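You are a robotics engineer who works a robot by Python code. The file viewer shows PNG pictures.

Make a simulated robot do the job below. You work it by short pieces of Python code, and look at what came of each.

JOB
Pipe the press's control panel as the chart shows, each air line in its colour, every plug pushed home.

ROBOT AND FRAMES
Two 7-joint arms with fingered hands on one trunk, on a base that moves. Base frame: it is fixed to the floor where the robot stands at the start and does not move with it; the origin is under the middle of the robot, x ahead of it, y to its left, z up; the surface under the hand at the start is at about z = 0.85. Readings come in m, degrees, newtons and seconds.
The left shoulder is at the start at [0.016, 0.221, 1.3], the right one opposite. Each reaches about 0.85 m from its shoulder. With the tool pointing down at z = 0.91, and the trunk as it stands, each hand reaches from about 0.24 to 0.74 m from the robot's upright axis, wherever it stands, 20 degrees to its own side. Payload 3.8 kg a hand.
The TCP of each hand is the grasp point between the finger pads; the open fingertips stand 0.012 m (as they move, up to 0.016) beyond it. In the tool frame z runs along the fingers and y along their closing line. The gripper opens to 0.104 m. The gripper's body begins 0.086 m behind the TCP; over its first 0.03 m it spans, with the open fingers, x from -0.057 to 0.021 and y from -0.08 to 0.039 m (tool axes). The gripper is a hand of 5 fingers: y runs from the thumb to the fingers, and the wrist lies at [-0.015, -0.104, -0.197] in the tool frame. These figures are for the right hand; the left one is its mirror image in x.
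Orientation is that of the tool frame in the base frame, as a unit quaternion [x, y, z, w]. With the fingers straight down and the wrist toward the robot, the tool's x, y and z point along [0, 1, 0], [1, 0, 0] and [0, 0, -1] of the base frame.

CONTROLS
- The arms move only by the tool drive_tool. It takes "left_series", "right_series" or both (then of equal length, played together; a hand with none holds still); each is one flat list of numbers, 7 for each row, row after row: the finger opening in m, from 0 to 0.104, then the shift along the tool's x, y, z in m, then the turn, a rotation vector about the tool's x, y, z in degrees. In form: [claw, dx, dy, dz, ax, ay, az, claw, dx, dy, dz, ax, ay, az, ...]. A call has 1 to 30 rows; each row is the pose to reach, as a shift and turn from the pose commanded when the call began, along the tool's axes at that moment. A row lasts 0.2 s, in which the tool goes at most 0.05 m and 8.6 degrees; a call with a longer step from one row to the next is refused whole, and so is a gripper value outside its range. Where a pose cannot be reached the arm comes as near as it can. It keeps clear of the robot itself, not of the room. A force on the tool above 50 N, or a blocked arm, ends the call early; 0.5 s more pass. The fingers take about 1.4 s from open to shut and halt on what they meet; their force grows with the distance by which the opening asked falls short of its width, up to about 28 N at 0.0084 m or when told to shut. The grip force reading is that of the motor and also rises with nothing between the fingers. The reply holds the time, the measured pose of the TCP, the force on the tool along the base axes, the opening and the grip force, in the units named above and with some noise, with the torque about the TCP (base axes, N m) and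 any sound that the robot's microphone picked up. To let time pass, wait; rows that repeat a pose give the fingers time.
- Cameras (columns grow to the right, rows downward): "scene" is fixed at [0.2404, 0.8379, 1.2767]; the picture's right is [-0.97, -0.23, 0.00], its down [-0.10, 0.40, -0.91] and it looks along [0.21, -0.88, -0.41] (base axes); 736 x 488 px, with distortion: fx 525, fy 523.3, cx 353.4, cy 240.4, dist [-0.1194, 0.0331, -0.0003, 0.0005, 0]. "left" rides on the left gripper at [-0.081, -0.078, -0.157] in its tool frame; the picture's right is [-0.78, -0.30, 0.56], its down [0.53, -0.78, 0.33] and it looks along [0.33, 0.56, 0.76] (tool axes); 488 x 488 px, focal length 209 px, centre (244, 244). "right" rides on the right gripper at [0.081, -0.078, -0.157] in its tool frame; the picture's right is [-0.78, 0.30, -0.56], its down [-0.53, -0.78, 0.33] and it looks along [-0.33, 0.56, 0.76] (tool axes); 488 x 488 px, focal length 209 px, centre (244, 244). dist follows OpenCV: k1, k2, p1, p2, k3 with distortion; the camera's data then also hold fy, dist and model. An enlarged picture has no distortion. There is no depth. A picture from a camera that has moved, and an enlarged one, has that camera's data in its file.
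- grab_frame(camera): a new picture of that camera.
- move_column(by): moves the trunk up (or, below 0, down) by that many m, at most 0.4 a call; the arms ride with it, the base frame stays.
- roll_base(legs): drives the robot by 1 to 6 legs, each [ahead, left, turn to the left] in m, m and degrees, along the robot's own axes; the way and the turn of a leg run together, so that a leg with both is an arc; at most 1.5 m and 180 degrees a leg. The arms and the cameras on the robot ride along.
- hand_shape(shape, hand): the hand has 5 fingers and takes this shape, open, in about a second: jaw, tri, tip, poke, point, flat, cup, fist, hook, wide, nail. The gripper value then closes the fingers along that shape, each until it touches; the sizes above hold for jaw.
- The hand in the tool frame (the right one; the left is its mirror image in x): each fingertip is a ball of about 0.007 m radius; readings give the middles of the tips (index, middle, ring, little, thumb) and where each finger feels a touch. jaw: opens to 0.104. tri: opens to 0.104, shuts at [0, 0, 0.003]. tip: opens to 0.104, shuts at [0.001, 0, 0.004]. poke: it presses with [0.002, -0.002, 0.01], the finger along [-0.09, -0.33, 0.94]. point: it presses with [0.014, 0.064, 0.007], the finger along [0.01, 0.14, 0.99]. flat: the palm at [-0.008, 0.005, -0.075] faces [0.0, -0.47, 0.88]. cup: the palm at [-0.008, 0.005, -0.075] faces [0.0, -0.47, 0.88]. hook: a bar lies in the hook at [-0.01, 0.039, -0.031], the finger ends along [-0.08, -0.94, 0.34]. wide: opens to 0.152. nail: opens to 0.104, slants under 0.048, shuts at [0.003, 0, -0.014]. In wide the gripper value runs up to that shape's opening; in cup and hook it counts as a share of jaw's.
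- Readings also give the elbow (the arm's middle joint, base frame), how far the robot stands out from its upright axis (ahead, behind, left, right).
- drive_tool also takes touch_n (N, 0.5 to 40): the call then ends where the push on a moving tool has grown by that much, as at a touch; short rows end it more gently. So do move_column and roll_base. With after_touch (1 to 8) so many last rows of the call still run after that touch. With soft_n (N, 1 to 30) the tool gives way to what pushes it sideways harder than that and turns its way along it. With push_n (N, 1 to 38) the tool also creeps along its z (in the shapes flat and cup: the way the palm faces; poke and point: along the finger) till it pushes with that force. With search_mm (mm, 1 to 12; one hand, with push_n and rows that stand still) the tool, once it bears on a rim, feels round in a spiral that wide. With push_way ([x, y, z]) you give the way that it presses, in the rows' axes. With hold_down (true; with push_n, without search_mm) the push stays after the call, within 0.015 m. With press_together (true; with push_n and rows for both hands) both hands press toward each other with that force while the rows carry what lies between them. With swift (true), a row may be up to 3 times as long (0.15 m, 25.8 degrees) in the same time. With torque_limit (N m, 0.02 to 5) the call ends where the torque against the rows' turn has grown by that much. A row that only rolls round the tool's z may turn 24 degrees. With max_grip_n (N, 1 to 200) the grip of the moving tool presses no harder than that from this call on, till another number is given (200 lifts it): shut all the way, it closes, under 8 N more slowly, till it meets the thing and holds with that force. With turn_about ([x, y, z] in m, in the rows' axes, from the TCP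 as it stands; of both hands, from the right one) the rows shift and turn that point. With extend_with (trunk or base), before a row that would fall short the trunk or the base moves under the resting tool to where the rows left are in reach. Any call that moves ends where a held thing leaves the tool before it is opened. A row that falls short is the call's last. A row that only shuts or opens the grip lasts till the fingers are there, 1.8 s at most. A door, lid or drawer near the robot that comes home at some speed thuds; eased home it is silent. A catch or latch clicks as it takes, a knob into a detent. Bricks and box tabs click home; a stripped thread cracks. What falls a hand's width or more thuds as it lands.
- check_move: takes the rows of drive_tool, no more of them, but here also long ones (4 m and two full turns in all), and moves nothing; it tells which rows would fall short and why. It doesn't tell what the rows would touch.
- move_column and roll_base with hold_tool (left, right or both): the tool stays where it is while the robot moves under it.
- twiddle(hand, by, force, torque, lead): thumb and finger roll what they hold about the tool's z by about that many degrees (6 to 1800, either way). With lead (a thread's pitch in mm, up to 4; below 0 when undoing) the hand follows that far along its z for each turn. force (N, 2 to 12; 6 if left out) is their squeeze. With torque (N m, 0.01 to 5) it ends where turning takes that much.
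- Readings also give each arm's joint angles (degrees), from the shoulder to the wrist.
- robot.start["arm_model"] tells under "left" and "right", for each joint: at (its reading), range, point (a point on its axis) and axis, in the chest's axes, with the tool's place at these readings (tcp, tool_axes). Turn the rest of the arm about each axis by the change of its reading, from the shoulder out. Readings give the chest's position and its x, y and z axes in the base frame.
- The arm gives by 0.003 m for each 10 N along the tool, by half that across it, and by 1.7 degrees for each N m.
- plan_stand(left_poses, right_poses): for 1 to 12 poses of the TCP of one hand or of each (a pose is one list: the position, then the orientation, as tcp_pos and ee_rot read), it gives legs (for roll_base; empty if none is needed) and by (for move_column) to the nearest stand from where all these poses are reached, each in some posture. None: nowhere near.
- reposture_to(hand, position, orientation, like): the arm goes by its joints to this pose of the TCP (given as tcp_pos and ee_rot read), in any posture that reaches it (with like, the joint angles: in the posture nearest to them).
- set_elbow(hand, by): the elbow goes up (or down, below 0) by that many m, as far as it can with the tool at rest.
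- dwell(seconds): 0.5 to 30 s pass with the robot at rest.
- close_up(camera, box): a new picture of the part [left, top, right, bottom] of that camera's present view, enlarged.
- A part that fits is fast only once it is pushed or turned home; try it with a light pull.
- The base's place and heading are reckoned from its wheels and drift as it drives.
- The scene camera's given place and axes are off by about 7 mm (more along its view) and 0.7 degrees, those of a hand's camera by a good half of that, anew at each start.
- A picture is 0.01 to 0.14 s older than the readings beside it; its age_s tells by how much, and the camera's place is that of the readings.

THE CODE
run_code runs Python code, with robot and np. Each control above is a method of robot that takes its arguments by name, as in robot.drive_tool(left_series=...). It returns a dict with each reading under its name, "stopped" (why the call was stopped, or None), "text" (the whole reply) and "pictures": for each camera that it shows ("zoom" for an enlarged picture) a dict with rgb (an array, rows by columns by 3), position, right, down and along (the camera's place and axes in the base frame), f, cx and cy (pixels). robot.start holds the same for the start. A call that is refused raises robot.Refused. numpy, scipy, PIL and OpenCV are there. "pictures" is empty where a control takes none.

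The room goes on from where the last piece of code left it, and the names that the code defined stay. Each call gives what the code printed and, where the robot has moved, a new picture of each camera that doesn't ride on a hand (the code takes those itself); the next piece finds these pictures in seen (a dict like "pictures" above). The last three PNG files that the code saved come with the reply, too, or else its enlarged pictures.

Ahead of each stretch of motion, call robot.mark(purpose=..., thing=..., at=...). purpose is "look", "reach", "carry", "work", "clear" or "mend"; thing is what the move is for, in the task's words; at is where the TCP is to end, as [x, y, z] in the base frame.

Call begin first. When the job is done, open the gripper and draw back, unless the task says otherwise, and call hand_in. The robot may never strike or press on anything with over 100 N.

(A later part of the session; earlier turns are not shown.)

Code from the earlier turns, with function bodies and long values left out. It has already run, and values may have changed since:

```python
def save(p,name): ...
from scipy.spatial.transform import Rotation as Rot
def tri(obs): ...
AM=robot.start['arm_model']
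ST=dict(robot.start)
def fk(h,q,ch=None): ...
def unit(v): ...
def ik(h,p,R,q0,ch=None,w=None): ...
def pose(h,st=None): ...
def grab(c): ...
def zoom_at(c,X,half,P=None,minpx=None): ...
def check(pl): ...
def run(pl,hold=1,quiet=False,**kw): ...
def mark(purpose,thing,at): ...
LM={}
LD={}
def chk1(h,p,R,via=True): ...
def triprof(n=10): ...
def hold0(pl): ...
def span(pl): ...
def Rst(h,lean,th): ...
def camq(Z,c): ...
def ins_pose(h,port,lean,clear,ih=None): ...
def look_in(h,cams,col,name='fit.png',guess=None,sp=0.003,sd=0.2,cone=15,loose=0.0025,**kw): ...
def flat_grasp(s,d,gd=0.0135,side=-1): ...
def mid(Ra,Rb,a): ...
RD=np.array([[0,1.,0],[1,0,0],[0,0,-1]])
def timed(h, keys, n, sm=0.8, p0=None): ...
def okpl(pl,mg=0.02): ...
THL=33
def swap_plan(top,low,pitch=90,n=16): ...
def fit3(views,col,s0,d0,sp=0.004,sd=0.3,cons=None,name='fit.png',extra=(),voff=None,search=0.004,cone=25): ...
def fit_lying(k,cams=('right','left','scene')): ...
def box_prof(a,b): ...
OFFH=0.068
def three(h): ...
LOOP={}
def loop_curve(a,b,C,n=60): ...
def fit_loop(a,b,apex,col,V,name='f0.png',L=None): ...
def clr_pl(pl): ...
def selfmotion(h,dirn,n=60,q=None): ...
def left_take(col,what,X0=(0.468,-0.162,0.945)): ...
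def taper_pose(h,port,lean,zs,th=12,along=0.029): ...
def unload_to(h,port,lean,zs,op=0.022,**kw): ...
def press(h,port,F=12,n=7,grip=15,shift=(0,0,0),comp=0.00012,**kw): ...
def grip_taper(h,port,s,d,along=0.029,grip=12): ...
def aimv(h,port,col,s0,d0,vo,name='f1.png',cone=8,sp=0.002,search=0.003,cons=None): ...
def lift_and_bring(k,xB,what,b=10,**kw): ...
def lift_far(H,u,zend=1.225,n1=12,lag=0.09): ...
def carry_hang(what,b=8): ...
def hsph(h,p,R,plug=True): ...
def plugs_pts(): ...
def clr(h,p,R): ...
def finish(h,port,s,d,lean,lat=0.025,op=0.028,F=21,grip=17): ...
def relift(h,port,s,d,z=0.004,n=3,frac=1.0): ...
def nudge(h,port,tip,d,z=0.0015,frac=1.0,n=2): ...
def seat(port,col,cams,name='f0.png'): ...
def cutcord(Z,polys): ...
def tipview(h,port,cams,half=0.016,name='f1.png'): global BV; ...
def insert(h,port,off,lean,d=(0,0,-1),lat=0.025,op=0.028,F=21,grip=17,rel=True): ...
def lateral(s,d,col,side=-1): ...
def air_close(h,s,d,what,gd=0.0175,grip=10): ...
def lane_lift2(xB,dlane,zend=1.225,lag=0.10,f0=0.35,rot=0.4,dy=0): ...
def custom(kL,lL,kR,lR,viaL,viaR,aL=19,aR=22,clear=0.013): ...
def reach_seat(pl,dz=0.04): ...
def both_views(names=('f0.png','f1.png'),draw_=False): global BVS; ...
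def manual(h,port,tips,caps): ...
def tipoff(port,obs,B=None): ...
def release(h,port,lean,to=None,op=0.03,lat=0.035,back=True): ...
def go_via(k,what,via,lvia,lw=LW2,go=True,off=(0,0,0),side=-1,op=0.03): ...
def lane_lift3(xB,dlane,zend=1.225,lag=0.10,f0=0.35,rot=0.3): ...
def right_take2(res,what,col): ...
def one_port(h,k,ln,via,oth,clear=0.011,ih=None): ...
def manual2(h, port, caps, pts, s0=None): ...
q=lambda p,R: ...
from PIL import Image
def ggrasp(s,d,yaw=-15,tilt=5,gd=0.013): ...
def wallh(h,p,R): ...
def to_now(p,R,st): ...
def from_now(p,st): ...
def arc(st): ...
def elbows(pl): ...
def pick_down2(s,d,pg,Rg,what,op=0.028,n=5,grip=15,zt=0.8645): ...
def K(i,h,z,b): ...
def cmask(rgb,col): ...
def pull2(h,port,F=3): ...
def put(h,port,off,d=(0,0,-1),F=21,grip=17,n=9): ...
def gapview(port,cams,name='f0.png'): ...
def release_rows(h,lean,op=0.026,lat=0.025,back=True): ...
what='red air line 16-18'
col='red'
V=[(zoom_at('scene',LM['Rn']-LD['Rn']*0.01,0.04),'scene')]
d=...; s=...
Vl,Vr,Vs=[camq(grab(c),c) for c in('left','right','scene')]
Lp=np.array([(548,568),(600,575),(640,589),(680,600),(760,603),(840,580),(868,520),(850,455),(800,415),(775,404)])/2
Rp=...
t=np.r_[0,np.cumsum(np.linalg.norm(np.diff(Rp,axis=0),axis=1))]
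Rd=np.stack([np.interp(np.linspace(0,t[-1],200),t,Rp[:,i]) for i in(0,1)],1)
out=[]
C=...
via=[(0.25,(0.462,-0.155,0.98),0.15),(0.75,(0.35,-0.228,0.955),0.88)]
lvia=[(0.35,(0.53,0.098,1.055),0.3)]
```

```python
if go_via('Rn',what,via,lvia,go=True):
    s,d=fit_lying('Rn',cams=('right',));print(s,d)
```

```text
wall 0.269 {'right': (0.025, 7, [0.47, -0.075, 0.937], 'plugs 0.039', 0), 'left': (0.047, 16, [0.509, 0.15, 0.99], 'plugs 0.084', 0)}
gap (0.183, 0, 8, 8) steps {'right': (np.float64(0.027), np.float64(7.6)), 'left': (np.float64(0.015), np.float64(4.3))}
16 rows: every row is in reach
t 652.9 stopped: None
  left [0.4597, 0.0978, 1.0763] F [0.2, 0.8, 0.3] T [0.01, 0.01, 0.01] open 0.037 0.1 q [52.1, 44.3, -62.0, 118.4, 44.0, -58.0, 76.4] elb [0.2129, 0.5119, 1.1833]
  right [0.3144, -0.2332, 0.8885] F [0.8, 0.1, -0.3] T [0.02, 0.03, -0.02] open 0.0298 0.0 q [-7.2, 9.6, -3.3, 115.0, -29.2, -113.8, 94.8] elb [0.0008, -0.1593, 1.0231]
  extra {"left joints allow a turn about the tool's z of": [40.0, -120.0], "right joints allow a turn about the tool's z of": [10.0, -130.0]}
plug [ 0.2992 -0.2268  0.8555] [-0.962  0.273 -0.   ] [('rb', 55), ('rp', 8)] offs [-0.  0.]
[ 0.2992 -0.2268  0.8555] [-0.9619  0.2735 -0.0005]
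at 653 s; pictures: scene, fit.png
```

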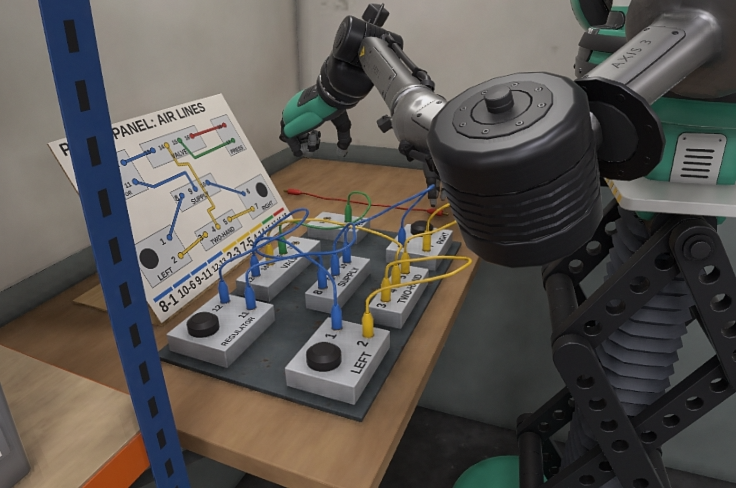

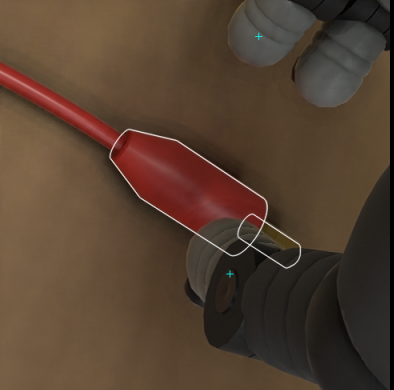

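```python
pg,Rg=flat_grasp(s,d,0.013);print(pg,chk1('right',pg,Rg))
lane=unit(LM['Rf']-LM['Rn'])
for xB,rot in((0.58,0.3),(0.62,0.4),(0.60,0.6)):
    pl=lane_lift3(xB,lane,rot=rot);print(xB,rot,pl['right'][0][-1][0].round(3));okpl(pl);print(elbows(pl))
```

```text
[ 0.3117 -0.2304  0.86  ] right hand would fall short: row 2 (row 2: the arm would meet the robot's body; short by 0.099 m and 0.0 degrees; another posture of the arm reaches the last pose; with extend_with the robot looks for a place from which the rows are in reach)
0.58 0.3 [ 0.516 -0.309  1.227]
gap (0.196, 6, 8, 0) steps {'right': (np.float64(0.028), np.float64(2.3))}
21 rows: every row is in reach
([0.37, 0.383, 0.396, 0.409, 0.423, 0.437, 0.449, 0.459, 0.468, 0.475, 0.479, 0.478, 0.473, 0.467, 0.462, 0.457, 0.453, 0.451, 0.449, 0.448, 0.447], array([  59.,   -5.,   20.,   90.,  -55., -109.,   23.]))
0.62 0.4 [ 0.56  -0.328  1.227]
gap (0.196, 0, 10, 0) steps {'right': (np.float64(0.029), np.float64(3.0))}
21 rows: every row is in reach
([0.369, 0.38, 0.39, 0.4, 0.41, 0.42, 0.428, 0.435, 0.441, 0.445, 0.446, 0.441, 0.436, 0.43, 0.425, 0.42, 0.417, 0.415, 0.413, 0.411, 0.411], array([  62.,    3.,   17.,   80.,  -41., -105.,   22.]))
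0.6 0.6 [ 0.556 -0.343  1.227]
gap (0.197, 0, 10, 0) steps {'right': (np.float64(0.029), np.float64(4.5))}
21 rows: every row is in reach
([0.367, 0.374, 0.38, 0.385, 0.391, 0.398, 0.404, 0.411, 0.416, 0.422, 0.424, 0.417, 0.411, 0.405, 0.399, 0.393, 0.389, 0.386, 0.384, 0.382, 0.381], array([  59.,    8.,   19.,   85.,  -24., -104.,    5.]))
at 653 s; pictures: scene
```

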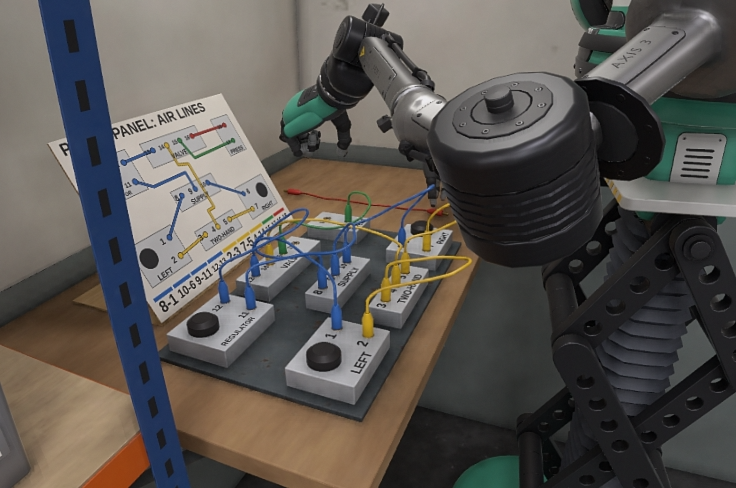

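```python
p0,R0=pose('right');pg,Rg=flat_grasp(s,d,0.013);Rg2=mid(R0,Rg,0.6)
ok=check({'right':([(p0+(pg-p0)*a,mid(R0,Rg2,min(1,2*a))) for a in (0.2,0.4,0.6,0.8,1.0)],[0.028]*5)})
if ok:
    r=pick_down2(s,d,pg,Rg2,what);print(three('right'))
    Z=zoom_at('right',pg,0.04);save(Z,'z.png')
```

```text
5 rows: every row is in reach
None [0.3137, -0.2316, 0.865] [-0.4, 0.3, 0.4]
t 657.3 stopped: None
  left [0.4597, 0.0982, 1.0764] F [-0.3, 0.2, -0.6] T [-0.03, 0.01, 0.02] open 0.037 0.0 q [52.2, 44.3, -62.1, 118.2, 44.1, -57.9, 76.2] elb [0.2129, 0.5119, 1.1833]
  right [0.3123, -0.2306, 0.8618] F [0.8, 0.2, 3.0] T [0.03, 0.01, 0.01] open 0.0083 14.6 q [-7.6, 7.9, -3.3, 110.7, -29.9, -110.7, 98.4] elb [-0.0022, -0.149, 1.0228]
  extra {'left_mean force': [-0.04, -0.1, -0.09], 'right_mean force': [0.03, -0.07, 1.51], 'right_touch': [[0.008, 0.0041, 0.0053], [-0.008, 0.0037, 0.004], None, None, [-0.0007, -0.0101, 0.0039]], "right joints allow a turn about the tool's z of": [30.0, -190.0]}
True
at 657 s; pictures: scene, z.png
```

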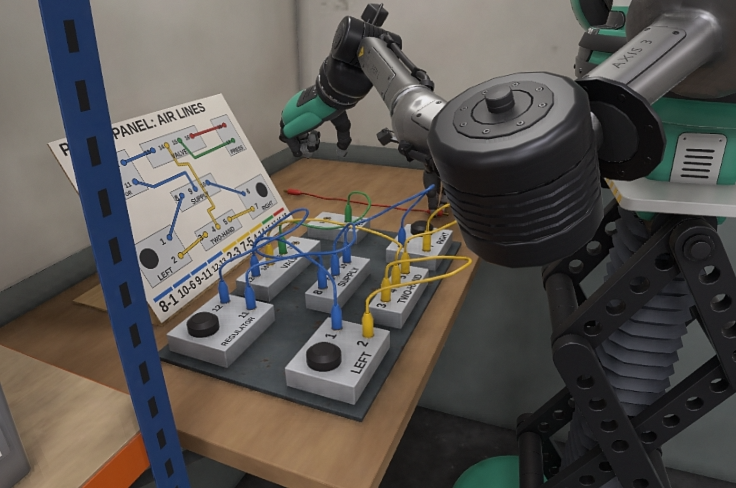

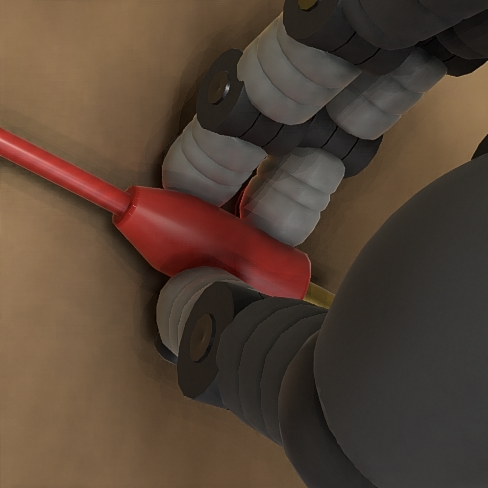

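```python
def air_carry(p0,R0,b=10,yh=-0.19):
    u=box_prof(5,b);n=len(u);h0=p0+R0[:,0]*OFFH;h1=np.r_[0.465,yh,1.275];ps=[]
    for i,a in enumerate(u): R=mid(R0,RD,a*0.35+0.65*(i+1)/n);ps.append((h0+(h1-h0)*a-R[:,0]*OFFH,R))
    l0=pose('left');RL=Rst('left',85,THL);pre=np.array([0.47,yh+0.055,0.968])
    return {'right':(ps,[0.0]*n),'left':timed('left',[(n-11,l0[0],l0[1],0.038),(n-7,np.array([0.465,-0.01,1.04]),RL,0.038),(n-4,np.array([0.468,-0.085,1.0]),RL,0.038),(n-1,pre,RL,0.038),(n,pre,RL,0.038)],n)}
pl=lane_lift2(0.60,lane,rot=0.4)
if okpl(pl):
    mark('carry',what,pl['right'][0][-1][0]);r=run(pl,hold=0,quiet=True);print(r['stopped'],r['right_tcp_pos'],r['right_joint angles'],r.get('right_touch'),r['right_opening'])
    if not r['stopped'] and three('right'):
        pl=air_carry(*pose('right'),b=10);c=clr_pl({'left':pl['left']});print(c,clr('left',np.array([0.467,-0.19,0.958]),Rst('left',85,THL)))
        if okpl(pl) and c['left'][0]>0.008:
            mark('carry',what,pl['right'][0][-1][0]);r=run(pl,hold=1)
```

```text
gap (0.193, 1, 10, 0) steps {'right': (np.float64(0.032), np.float64(3.1))}
21 rows: every row is in reach
stopped in row 5 (right hand): the held thing left the tool; the commanded pose is now the measured one [0.3291, -0.2365, 0.9079] [-3.6, 7.0, -1.6, 114.8, -32.3, -115.2, 90.2] None 0.0
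at 659 s; pictures: scene
```

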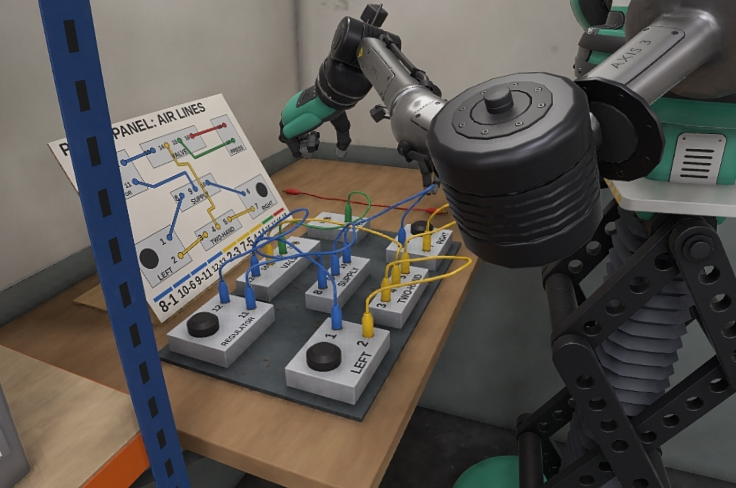

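```python
print(ST['text'][-900:])
P=grab('right');im=Image.fromarray(P['rgb']);im=im.resize((976,976),Image.LANCZOS);im.save('v_right.png')
Z=zoom_at('scene',LM['Rn'],0.1);save(Z,'z.png')
Z=zoom_at('left',LM['Rn'],0.1)
if Z is not None: save(Z,'z2.png')
```

```text
_tcp_pos: [0.3291, -0.2365, 0.9079]
right_ee_rot: [0.994, -0.108, 0.001, -0.002]
right_force: [-0.8, -0.6, 0.8]
right_wrist_torque: [0.0, 0.01, 0.01]
right_opening: 0.0
right_finger_force: 2.0
right_shape: tri
right_fingertips: [[0.0085, 0.0039, 0.0038], [-0.0091, 0.0039, 0.0045], [-0.0256, -0.0073, -0.0552], [-0.036, -0.0082, -0.0621], [0.0003, -0.0068, 0.0027]]
right_joint angles: [-3.6, 7.0, -1.6, 114.8, -32.3, -115.2, 90.2]
right_elbow: [0.0179, -0.146, 1.0183]
right joints allow a turn about the tool's z of: [20.0, -250.0]
trunk travel left (down, up): [-0.384, 0.073]
robot x, y, heading: [0.0067, 0.11, -0.9]
stands out: [0.523, 0.321, 0.477, 0.383]
chest position: [-0.0248, 0.1083, 1.3133]
chest axes: [[0.9997, -0.0202, -0.015], [0.0202, 0.9998, 0.0006], [0.015, -0.0009, 0.9999]]
stopped in row 5 (right hand): the held thing left the tool; the commanded pose is now the measured one
at 659 s; pictures: v_right.png, z.png, z2.png
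```

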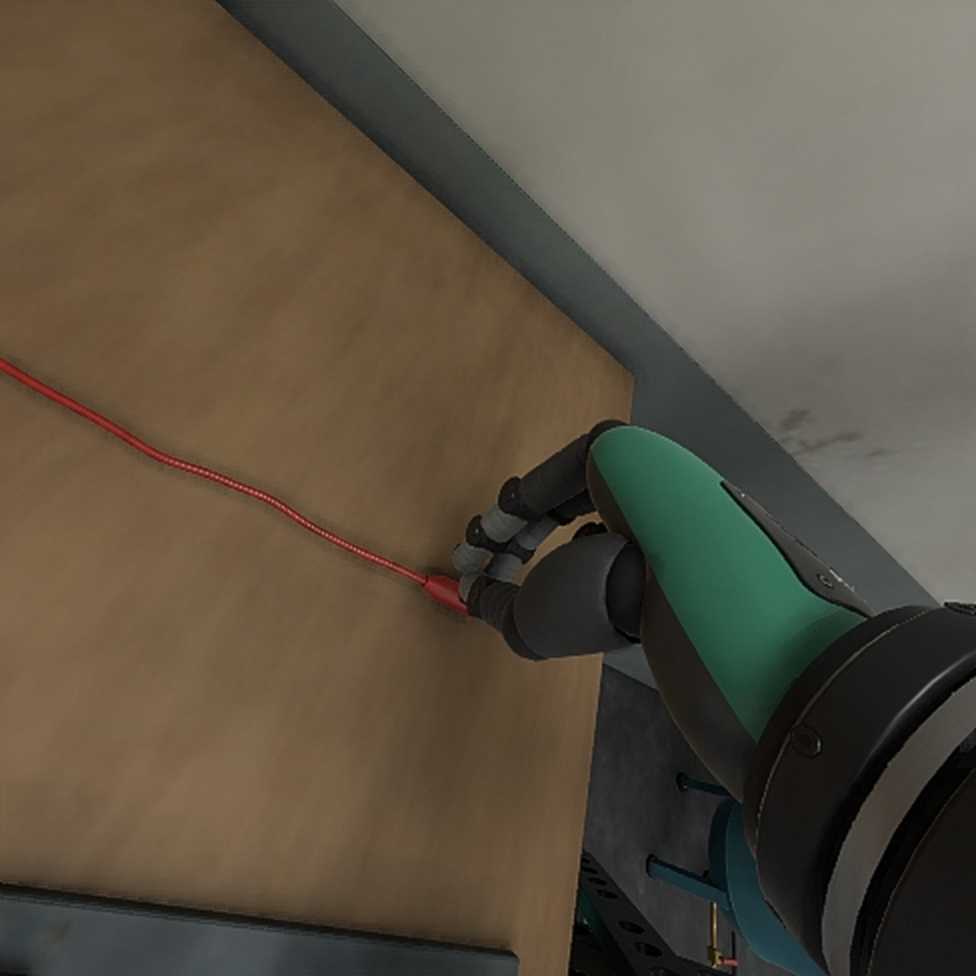

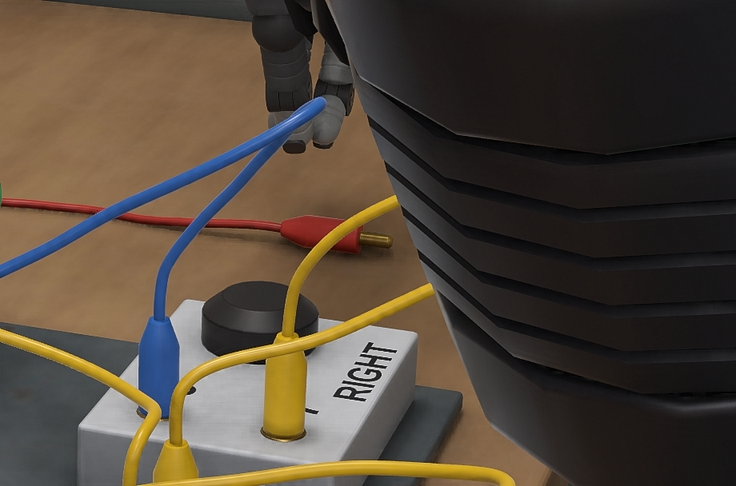

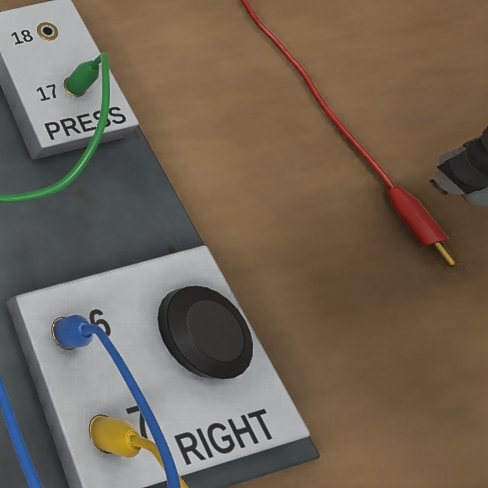

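```python
LM['Rn']=np.array([0.302,-0.229,0.8555]);LD['Rn']=unit([-0.97,0.22,0])
s,d=fit_lying('Rn',cams=('right','left','scene'));print(s,d)
pg,Rg=flat_grasp(s,d,0.013);r0=pose('right');print(pg,np.degrees(Rot.from_matrix(r0[1].T@Rg).as_rotvec()))
```

```text
plug [ 0.3014 -0.234   0.8555] [-0.987  0.159 -0.002] [('rb', 45), ('lb', 91), ('lp', 29), ('sb', 45), ('sp', 14)] offs [ 0.   0.  -0.4 -0.4 -3.5 -0.3]
[ 0.3014 -0.234   0.8555] [-0.9873  0.1589 -0.0024]
[ 0.3142 -0.236   0.86  ] [-0.2377 -0.096  -3.2607]
at 659 s; pictures: fit.png
```

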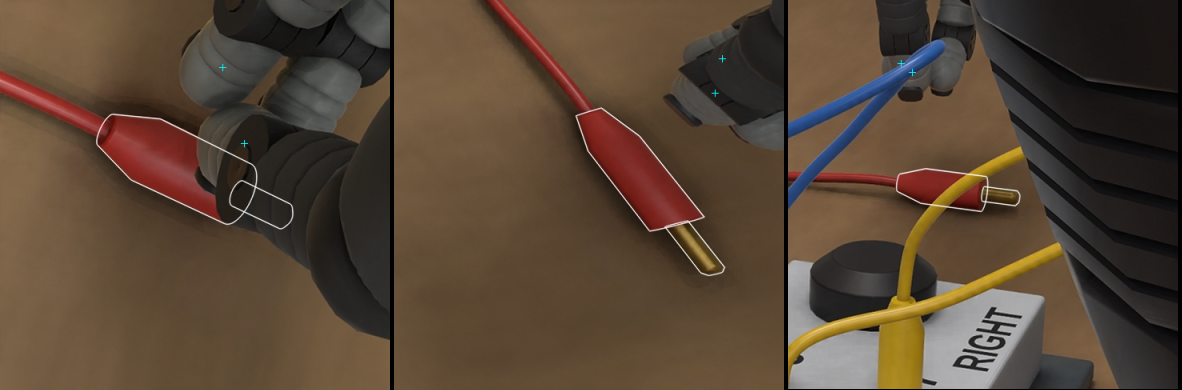

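```python
pg,Rg=flat_grasp(s,d,0.0128);p0,R0=pose('right');n=7;op=0.026;zt=0.8645
u=triprof(n);ps=[(np.r_[(p0+(pg-p0)*min(1,(i+1)/4))[:2],p0[2]+(zt-p0[2])*a],mid(R0,Rg,min(1,(i+1)/4))) for i,a in enumerate(u)]
if check({'right':(ps,[op]*n)}):
    mark('mend',what,pg);r=run({'right':(ps,[0.015]+[op]*(n-1))},hold=0,touch_n=5,quiet=True);print(r['stopped'],r['right_tcp_pos'],r['right_force'],r['right_opening'])
    if not(r['stopped'] and r['right_tcp_pos'][2]>0.868):
        p,R=pose('right')
        r=run({'right':([(p,R)]*7,[op,op,op,op,0,0,0])},hold=0,push_n=4,max_grip_n=17);print(three('right'),r['right_fingertips'])
    Z=zoom_at('right',pg,0.04);save(Z,'z.png');Z=zoom_at('scene',pg,0.03,minpx=14);save(Z,'z2.png')
```

```text
7 rows: every row is in reach
None [0.3125, -0.2357, 0.8619] [0.2, 0.2, 0.5] 0.0264
t 662.9 stopped: None
  left [0.4597, 0.0983, 1.0762] F [-0.2, -0.4, -0.3] T [-0.02, -0.03, 0.0] open 0.037 0.0 q [52.2, 44.3, -62.1, 118.2, 44.1, -57.9, 76.2] elb [0.2119, 0.512, 1.181]
  right [0.3156, -0.2327, 0.863] F [0.2, 0.5, 6.3] T [0.09, -0.01, -0.01] open 0.0041 9.1 q [-9.3, 6.7, -2.0, 112.3, -31.5, -106.8, 92.7] elb [-0.0097, -0.1417, 1.0208]
  extra {'left_mean force': [0.02, 0.1, -0.19], 'right_mean force': [-0.02, 0.69, 4.26], 'right_touch': [[0.0082, 0.0037, 0.0043], [-0.0092, 0.0037, 0.0048], None, None, [0.0024, -0.0169, 0.0107]], "right joints allow a turn about the tool's z of": [20.0, -130.0]}
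True [[0.0089, 0.0096, 0.0039], [-0.0087, 0.0094, 0.0048], [-0.0256, -0.0073, -0.0552], [-0.036, -0.0082, -0.0621], [0.0008, -0.0162, 0.0038]]
at 663 s; pictures: scene, z.png, z2.png
```

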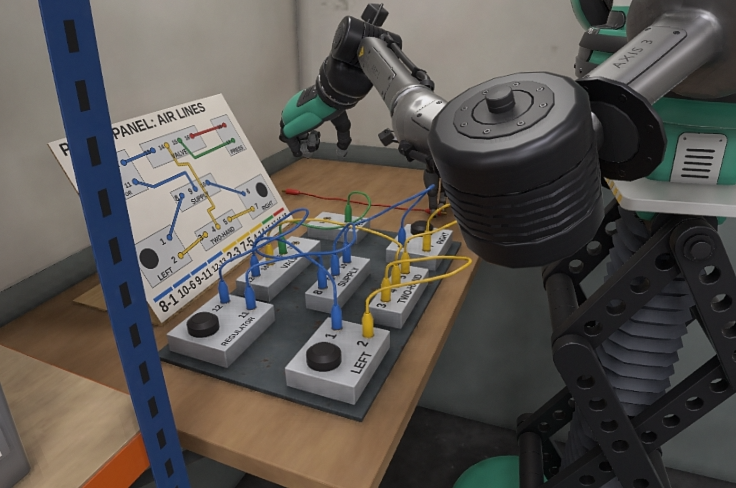

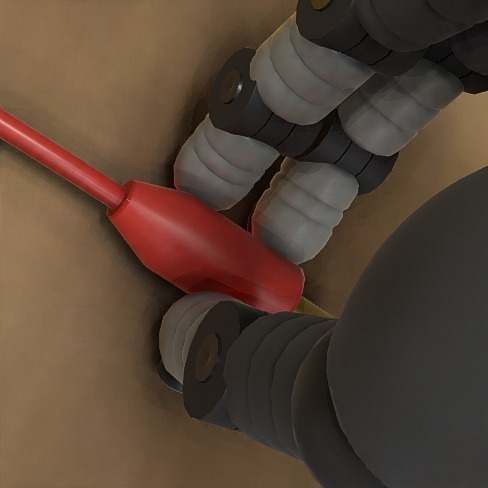

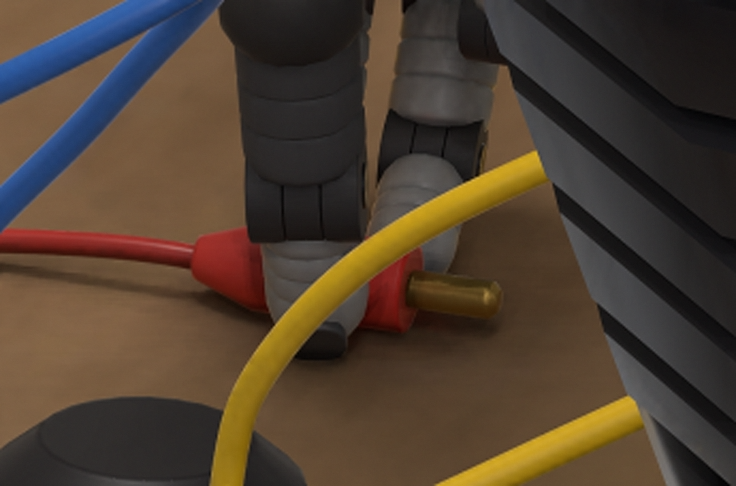

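```python
p,R=pose('right');mark('mend',what,p)
r=run({'right':([(p,R)]*5,[0.0]*5)},hold=0,push_n=1,max_grip_n=17);print(three('right'),r['right_fingertips'])
Z=zoom_at('right',pg,0.04);save(Z,'z.png');Z=zoom_at('scene',pg,0.03,minpx=14);save(Z,'z2.png')
```

```text
t 664.0 stopped: None
  left [0.4606, 0.0975, 1.0759] F [-0.9, -0.2, 0.0] T [0.01, 0.03, 0.01] open 0.037 0.0 q [52.2, 44.3, -62.1, 118.2, 44.1, -57.9, 76.2] elb [0.2119, 0.512, 1.181]
  right [0.3142, -0.2343, 0.8631] F [0.4, -0.4, 0.6] T [-0.02, 0.0, 0.01] open 0.0066 16.6 q [-9.4, 6.7, -1.9, 112.4, -31.5, -106.8, 92.6] elb [-0.0093, -0.1473, 1.0211]
  extra {'left_mean force': [0.03, 0.05, -0.14], 'right_mean force': [0.35, 0.49, 1.78], 'right_touch': [[0.01, 0.0049, 0.0039], [-0.0087, 0.0042, 0.0043], None, None, [0.0002, -0.0082, 0.004]], "right joints allow a turn about the tool's z of": [20.0, -130.0]}
True [[0.0099, 0.0091, 0.0041], [-0.0092, 0.0092, 0.0042], [-0.0247, -0.0075, -0.0642], [-0.0358, -0.0075, -0.0686], [0.0007, -0.0142, 0.0025]]
at 664 s; pictures: scene, z.png, z2.png
```

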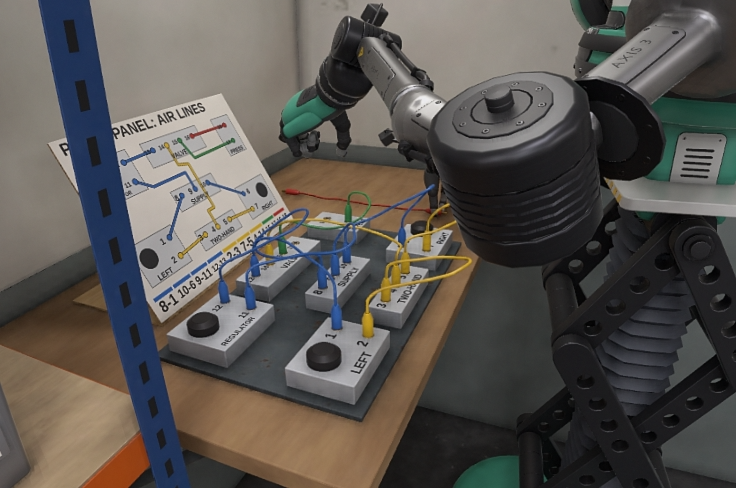

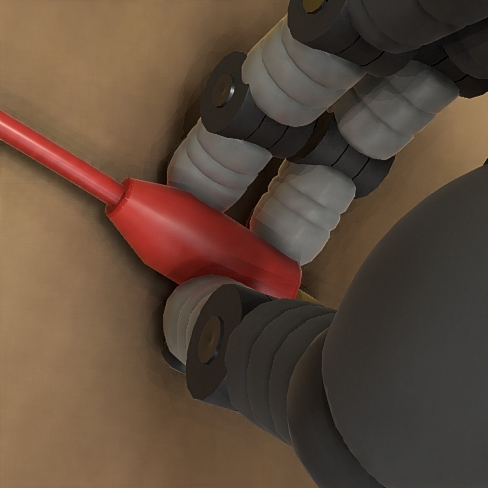

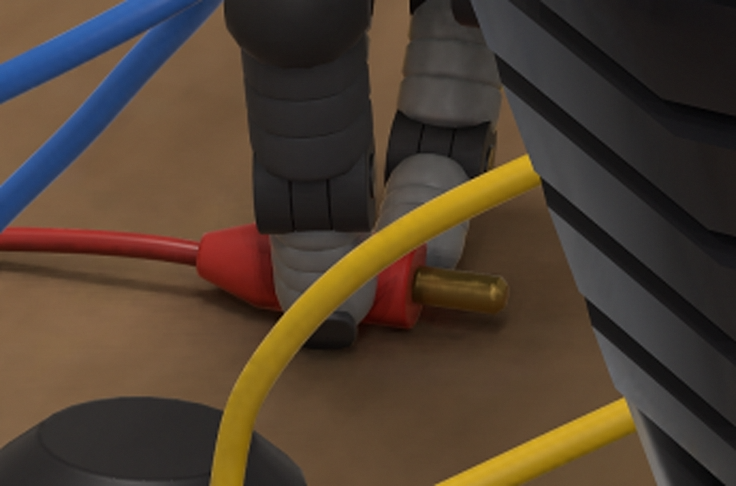

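```python
def lane_lift4(xB,dlane,zend=1.225,lag=0.10,f0=0.42,rot=0.5,b0=0.3):
    r0=pose('right');u=unit([dlane[0],dlane[1],0]);p0=r0[0];h0=p0+r0[1][:,0]*OFFH;h1=p0+u*(xB-p0[0])/u[0];a1=1-lag/np.linalg.norm(h1-h0)
    def K(i,a,z,b):
        R=mid(r0[1],RD,rot*b);return (i,np.r_[(h0+(h1-h0)*a-R[:,0]*OFFH)[:2],z],R,0)
    return hold0({'right':timed('right',[(1,p0+[0,0,0.002],r0[1],0),(2,p0+[0,0,0.006]+u*0.002,r0[1],0),(3,p0+[0,0,0.016]+u*0.008,r0[1],0),K(7,a1*f0,0.95,b0),K(15,a1,1.158,0.7),K(19,1,1.175,0.92),K(23,1,zend,1),K(24,1,zend+0.002,1)],24,sm=0.8)})
def joints(pl):
    qq=np.array(ST['right_joint angles']);o=[]
    for p,R in pl['right'][0]:
        qq,e=ik('right',p,R,qq);o.append((int(qq[5]),round(e)))
    return o
for xB,rot,f0,b0 in((0.61,0.4,0.35,0.12),(0.62,0.5,0.42,0.3),(0.63,0.6,0.45,0.35)):
    pl=lane_lift4(xB,lane,rot=rot,f0=f0,b0=b0);okpl(pl);print(pl['right'][0][6][0].round(3),pl['right'][0][-1][0].round(3),joints(pl))
```

```text
gap (0.198, 2, 10, 0) steps {'right': (np.float64(0.029), np.float64(2.9))}
24 rows: every row is in reach
[ 0.36  -0.251  0.953] [ 0.551 -0.329  1.227] [(-107, 0), (-108, 0), (-109, 0), (-111, 0), (-112, 0), (-112, 0), (-112, 0), (-112, 0), (-112, 0), (-112, 0), (-112, 0), (-112, 0), (-112, 0), (-112, 0), (-112, 0), (-111, 0), (-108, 0), (-106, 0), (-104, 0), (-103, 0), (-104, 0), (-105, 0), (-105, 0), (-106, 0)]
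gap (0.199, 1, 10, 0) steps {'right': (np.float64(0.029), np.float64(3.7))}
24 rows: every row is in reach
[ 0.372 -0.264  0.953] [ 0.568 -0.341  1.227] [(-107, 0), (-108, 0), (-109, 0), (-109, 0), (-110, 0), (-110, 0), (-111, 0), (-112, 0), (-112, 0), (-112, 0), (-112, 0), (-112, 0), (-112, 0), (-112, 0), (-112, 0), (-111, 0), (-108, 0), (-104, 0), (-102, 0), (-101, 0), (-102, 0), (-103, 0), (-103, 0), (-103, 0)]
gap (0.199, 1, 10, 0) steps {'right': (np.float64(0.029), np.float64(5.1))}
24 rows: every row is in reach
[ 0.382 -0.272  0.953] [ 0.587 -0.351  1.227] [(-107, 0), (-108, 0), (-108, 0), (-108, 0), (-108, 0), (-107, 0), (-107, 0), (-108, 0), (-110, 0), (-112, 0), (-112, 0), (-112, 0), (-112, 0), (-112, 0), (-112, 0), (-110, 0), (-106, 0), (-103, 0), (-100, 0), (-99, 0), (-99, 0), (-100, 0), (-100, 0), (-101, 0)]
at 664 s; pictures: scene
```

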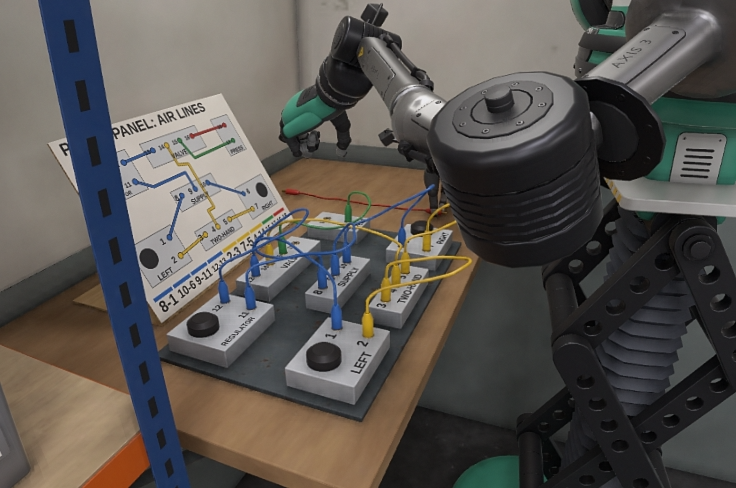

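```python
pl=lane_lift4(0.625,lane,rot=0.55,f0=0.42,b0=0.32)
if okpl(pl):
    mark('carry',what,pl['right'][0][-1][0]);r=run(pl,hold=0,quiet=True);print(r['stopped'],r['right_tcp_pos'],r['right_joint angles'],r.get('right_touch'),r['right_opening'])
    if not r['stopped'] and three('right'):
        pl=air_carry(*pose('right'),b=10);c=clr_pl({'left':pl['left']});print(c,clr('left',np.array([0.467,-0.19,0.958]),Rst('left',85,THL)))
        if okpl(pl) and c['left'][0]>0.008:
            mark('carry',what,pl['right'][0][-1][0]);r=run(pl,hold=1)
```

```text
gap (0.199, 1, 10, 0) steps {'right': (np.float64(0.029), np.float64(4.3))}
24 rows: every row is in reach
None [0.5768, -0.3473, 1.2247] [60.4, 17.2, 8.4, 77.4, -13.7, -103.6, 17.4] [[0.009, 0.005, 0.0057], [-0.0089, 0.0038, 0.0033], None, None, [-0.0002, -0.0092, 0.0048]] 0.005
{'left': (0.039, 8, [0.465, -0.071, 0.943], 'plugs 0.058', 11)} (0.058, 2, [0.462, -0.068, 0.945], 'plugs 0.069')
gap (0.166, 14, 8, 10) steps {'right': (np.float64(0.016), np.float64(3.5)), 'left': (np.float64(0.028), np.float64(0.1))}
15 rows: every row is in reach
t 673.1 stopped: None
  left [0.4705, -0.1356, 0.9689] F [-0.4, 0.1, 0.1] T [0.02, 0.01, 0.0] open 0.037 0.1 q [51.3, 0.0, -75.1, 76.4, 19.9, -52.4, 86.9] elb [0.2501, 0.2976, 1.1318]
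  right [0.4666, -0.2583, 1.2762] F [0.4, 0.1, -0.4] T [-0.02, 0.0, 0.04] open 0.004 17.2 q [77.8, -22.4, 47.4, 106.7, -47.3, -115.2, -57.8] elb [0.2899, -0.0244, 1.2702]
  extra {'right_touch': [[0.0094, 0.0041, 0.0029], [-0.0078, 0.0043, 0.0061], None, None, [-0.0009, -0.0088, 0.0045]], "left joints allow a turn about the tool's z of": [100.0, -50.0], "right joints allow a turn about the tool's z of": [110.0, 0.0]}
at 673 s; pictures: scene
```

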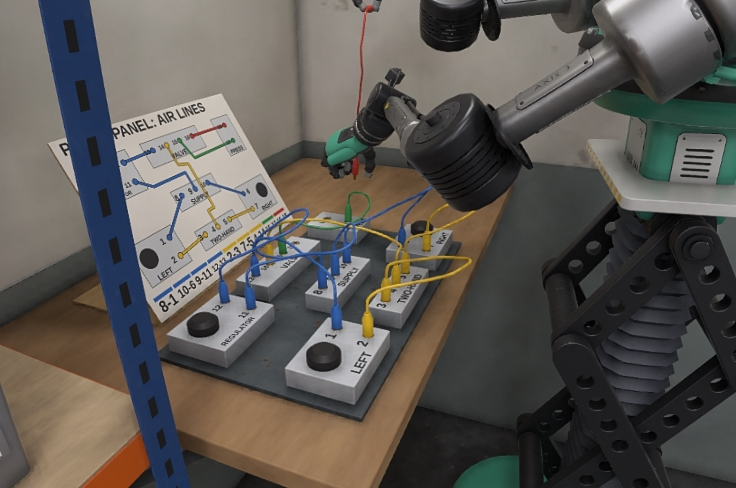

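```python
ok=left_take(col,what,X0=(0.467,-0.19,0.95));print(ok)
if ok: look_in('left',['left','scene'],col,cone=25,name='f2.png')
```

```text
settle [[471.0, -194.0, 953.0], [471.0, -194.0, 953.0]]
plug [ 0.4723 -0.1967  0.9354] [ 0.019 -0.063 -0.998] [('lb', 37), ('sb', 57), ('sp', 14), ('rb', 14)] offs [ 0.   0.  -0.9 -1.  -1.8 -3.6]
plug [ 0.4707 -0.1941  0.9342] [ 0.032 -0.059 -0.998] [('lb', 22), ('sb', 70), ('sp', 15)] offs [-0.   0.  -1.3 -1.5]
correct mm [-1.9  2.5  0.7]
t 679.1 stopped: None
  left [0.4708, -0.1911, 0.9564] F [0.2, 0.1, 0.3] T [-0.02, -0.02, 0.0] open 0.0069 9.7 q [57.3, -9.2, -85.3, 62.1, 20.0, -42.4, 98.2] elb [0.2574, 0.2503, 1.16]
  right [0.4656, -0.2573, 1.2762] F [-0.4, 0.3, -0.3] T [-0.03, 0.0, -0.01] open 0.0045 16.6 q [77.5, -22.5, 47.4, 107.0, -47.3, -115.1, -57.8] elb [0.2882, -0.0254, 1.2704]
  extra {'left_mean force': [-0.21, 0.11, -0.02], 'left_touch': [[-0.0052, 0.0053, -0.0019], [0.008, 0.0074, 0.004], None, None, [0.0011, -0.0046, 0.0013]], 'right_mean force': [-0.16, 0.17, -0.35], 'right_touch': [[0.0084, 0.0043, 0.0055], [-0.0095, 0.0041, 0.0035], None, None, [-0.0005, -0.0085, 0.0052]], "left joints allow a turn about the tool's z of": [80.0, -30.0]}
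True
plug [ 0.4716 -0.1949  0.9373] [-0.138 -0.264 -0.955] [('lb', 14), ('sb', 36), ('sp', 9)] offs [-0.  -0.  -2.6 -0.3]
  in hand left [0.0084 0.0007 0.0176] [ 0.343 -0.136  0.929] angle 20.3 touch along/radial [(np.float64(-23.4), np.float64(6.1)), (np.float64(-13.7), np.float64(6.6)), (np.float64(-17.0), np.float64(7.8))]
at 679 s; pictures: scene, f0.png, f1.png, f2.png
```

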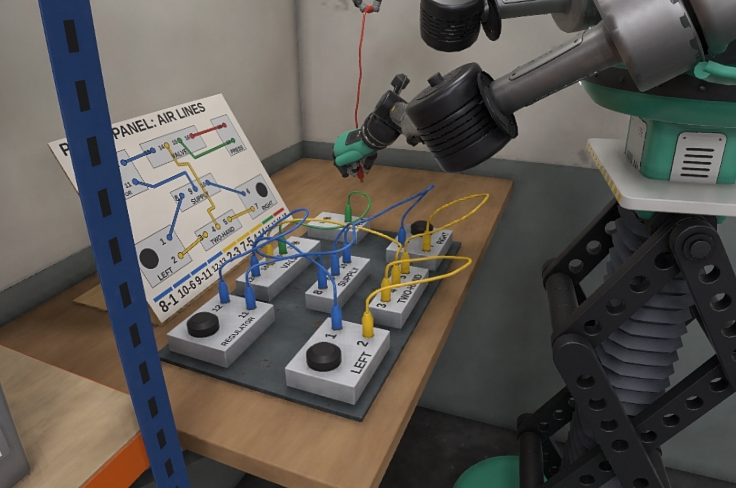

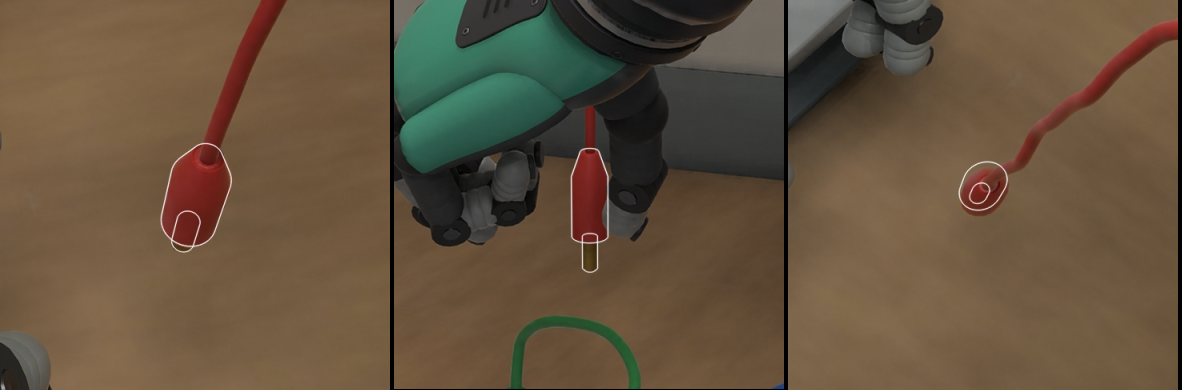

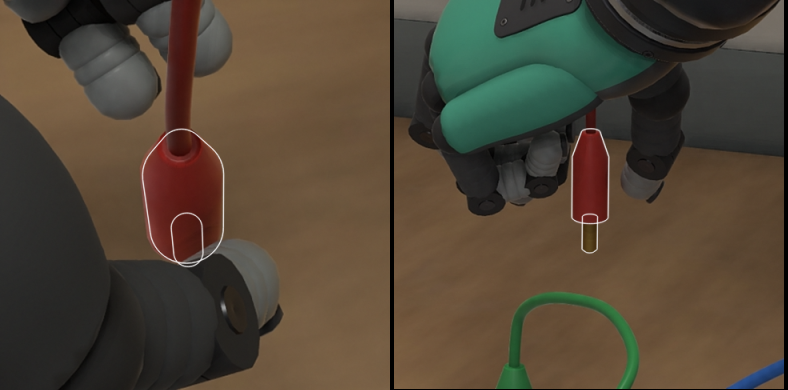

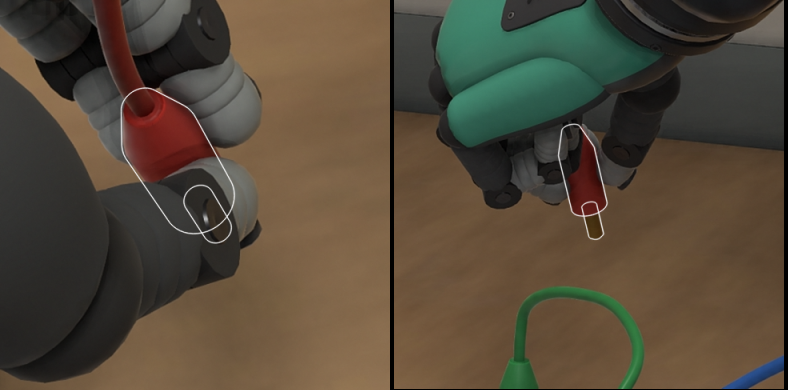

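```python
pl=swap_plan((0.46,-0.12,1.27),np.array((0.465,-0.16,1.005)));print(span(pl));ok=okpl(pl)
qq=np.array(ST['right_joint angles']);ql=np.array(ST['left_joint angles'])
for (p,R),(pl_,Rl) in zip(pl['right'][0],pl['left'][0]):
    qq,e=ik('right',p,R,qq);ql,e2=ik('left',pl_,Rl,ql);print(qq.round(0),round(e),fk('right',qq)[2][3].round(2),fk('left',ql)[2][3].round(2),fk('left',ql)[2][5].round(2))
```

```text
[0.305 0.305 0.212]
gap (0.134, 1, 8, 10) steps {'right': (np.float64(0.025), np.float64(7.6)), 'left': (np.float64(0.033), np.float64(2.0))}
16 rows: every row is in reach
[  79.  -21.   52.  104.  -46. -113.  -57.] 15 [ 0.29 -0.03  1.27] [0.26 0.26 1.16] [ 0.37 -0.04  1.12]
[  81.  -21.   58.  103.  -46. -113.  -59.] 13 [ 0.29 -0.04  1.28] [0.27 0.29 1.17] [ 0.37 -0.03  1.14]
[  85.  -21.   67.  103.  -47. -113.  -61.] 8 [ 0.29 -0.04  1.3 ] [0.28 0.31 1.18] [ 0.37 -0.01  1.16]
[  88.  -21.   76.  103.  -48. -113.  -62.] 0 [ 0.3  -0.04  1.31] [0.28 0.33 1.19] [0.37 0.01 1.19]
[  91.  -18.   84.  101.  -48. -113.  -63.] 0 [ 0.3  -0.06  1.32] [0.29 0.35 1.2 ] [0.37 0.03 1.21]
[  93.  -14.   92.   98.  -49. -113.  -64.] 0 [ 0.3  -0.08  1.33] [0.29 0.37 1.21] [0.37 0.05 1.24]
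[  95.  -10.  100.   95.  -49. -113.  -65.] 0 [ 0.3  -0.09  1.33] [0.29 0.38 1.22] [0.37 0.06 1.26]
[  96.   -7.  107.   92.  -49. -113.  -65.] 0 [ 0.3  -0.11  1.33] [0.3  0.38 1.23] [0.37 0.07 1.29]
[  95.   -3.  115.   89.  -50. -113.  -65.] 0 [ 0.3  -0.13  1.32] [0.3  0.38 1.24] [0.37 0.06 1.31]
[  94.    1.  122.   85.  -50. -113.  -64.] 0 [ 0.3  -0.15  1.31] [0.3  0.37 1.26] [0.37 0.06 1.34]
[  91.    5.  129.   80.  -50. -113.  -63.] 0 [ 0.3  -0.16  1.3 ] [0.31 0.36 1.27] [0.36 0.05 1.37]
[  89.    7.  135.   76.  -50. -113.  -62.] 0 [ 0.3  -0.18  1.28] [0.31 0.35 1.28] [0.36 0.04 1.39]
[  86.    8.  139.   73.  -49. -113.  -61.] 0 [ 0.29 -0.18  1.27] [0.31 0.33 1.29] [0.36 0.03 1.41]
[  85.    8.  142.   72.  -48. -113.  -61.] 0 [ 0.29 -0.18  1.26] [0.31 0.31 1.31] [0.36 0.01 1.42]
[  84.    8.  144.   72.  -48. -113.  -61.] 0 [ 0.29 -0.17  1.25] [0.31 0.3  1.31] [ 0.36 -0.    1.43]
[  83.    7.  145.   71.  -47. -113.  -61.] 0 [ 0.29 -0.17  1.25] [0.31 0.29 1.32] [ 0.36 -0.01  1.44]
at 679 s; pictures: scene
```

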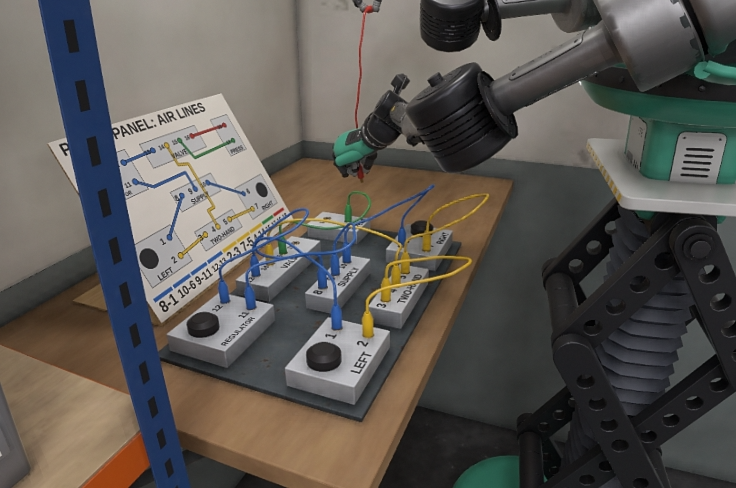

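```python
lo,hi=np.array(AM['right']['range']).T
qq=np.array(ST['right_joint angles']);QS=[]
for i,(p,R) in enumerate(pl['right'][0]):
    qq,e=ik('right',p,R,qq);QS.append(qq)
    if i in (0,4,8,11,15):
        for dirn in (-1,1):
            sm=selfmotion('right',dirn,n=70,q=qq)
            print(i,dirn,[(''.join(str(j+1) for j in range(7) if not lo[j]<=a[j]<=hi[j]) or '.')for a,_ in sm[::3]],'q6min %.0f'%min(a[5] for a,_ in sm),sm[-1][0].round(0),[e.round(2).tolist() for _,e in sm[::23]])
```

```text
0 -1 ['.', '6', '6', '6', '6', '6', '6', '6', '6', '6', '6', '6', '.', '.', '.', '.', '.', '.', '.', '.', '.', '.', '.', '.'] q6min -126 [105.  79. -81. 104.  85. -77.  25.] [[0.29, -0.04, 1.27], [0.25, -0.21, 1.17], [0.13, -0.37, 1.25], [0.08, -0.39, 1.34]]
0 1 ['.', '2', '2', '2', '2', '2', '2', '2', '2', '2', '2', '.', '.', '.', '.', '3', '3', '3', '3', '135', '135', '135', '135', '135'] q6min -112 [ 175.   29.  169.  104. -201.  -31.   -8.] [[0.29, -0.03, 1.28], [0.23, 0.0, 1.47], [0.12, -0.13, 1.59], [0.06, -0.26, 1.56]]
4 -1 ['.', '6', '6', '6', '6', '6', '6', '6', '6', '6', '6', '6', '.', '.', '.', '.', '.', '.', '.', '.', '.', '.', '.', '.'] q6min -126 [ -4.  89.  12. 101. 110. -55.  14.] [[0.3, -0.06, 1.31], [0.25, -0.15, 1.15], [0.12, -0.32, 1.14], [0.03, -0.4, 1.31]]
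4 1 ['.', '.', '.', '.', '.', '.', '.', '.', '.', '.', '.', '.', '3', '3', '3', '3', '3', '35', '135', '135', '135', '135', '135', '135'] q6min -112 [ 179.   68.  171.  101. -219.  -39.   -2.] [[0.3, -0.06, 1.33], [0.22, -0.13, 1.52], [0.09, -0.29, 1.53], [0.04, -0.38, 1.42]]
8 -1 ['.', '6', '6', '6', '6', '6', '6', '6', '6', '6', '6', '6', '.', '.', '.', '.', '.', '.', '.', '.', '.', '.', '.', '.'] q6min -126 [  0.  66.   3.  89. 124. -57.  -1.] [[0.3, -0.13, 1.32], [0.25, -0.12, 1.15], [0.12, -0.23, 1.07], [0.03, -0.38, 1.2]]
8 1 ['.', '.', '.', '.', '.', '.', '3', '3', '3', '3', '3', '3', '3', '3', '3', '3', '35', '35', '35', '35', '35', '35', '35', '35'] q6min -112 [  94.   86.  246.   89. -195.  -44.  -24.] [[0.3, -0.13, 1.33], [0.21, -0.28, 1.45], [0.08, -0.39, 1.36], [0.05, -0.4, 1.31]]
11 -1 ['.', '6', '6', '6', '6', '6', '6', '6', '6', '6', '6', '6', '.', '.', '.', '.', '.', '.', '.', '.', '.', '.', '.', '.'] q6min -124 [  4.  47.  -1.  76. 131. -63. -10.] [[0.3, -0.17, 1.28], [0.25, -0.11, 1.14], [0.13, -0.18, 1.05], [0.05, -0.33, 1.12]]
11 1 ['.', '.', '3', '3', '3', '3', '3', '3', '3', '3', '3', '3', '3', '3', '3', '3', '3', '3', '3', '35', '35', '35', '35', '35'] q6min -112 [  25.   71.  310.   76. -183.  -53.  -34.] [[0.29, -0.18, 1.29], [0.2, -0.33, 1.34], [0.11, -0.38, 1.27], [0.07, -0.38, 1.21]]
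15 -1 ['.', '6', '6', '6', '6', '6', '6', '6', '6', '6', '6', '.', '.', '.', '.', '.', '.', '.', '.', '.', '.', '.', '.', '.'] q6min -122 [  5.  37.  -2.  71. 133. -64. -13.] [[0.29, -0.17, 1.25], [0.24, -0.09, 1.13], [0.12, -0.14, 1.04], [0.05, -0.29, 1.08]]
15 1 ['.', '3', '3', '3', '3', '3', '3', '3', '3', '3', '3', '3', '3', '3', '3', '3', '3', '3', '3', '35', '35', '35', '35', '35'] q6min -112 [  14.   55.  326.   71. -191.  -56.  -31.] [[0.29, -0.18, 1.25], [0.21, -0.32, 1.28], [0.12, -0.37, 1.22], [0.07, -0.34, 1.14]]
at 679 s; pictures: none, as the robot has not moved
```

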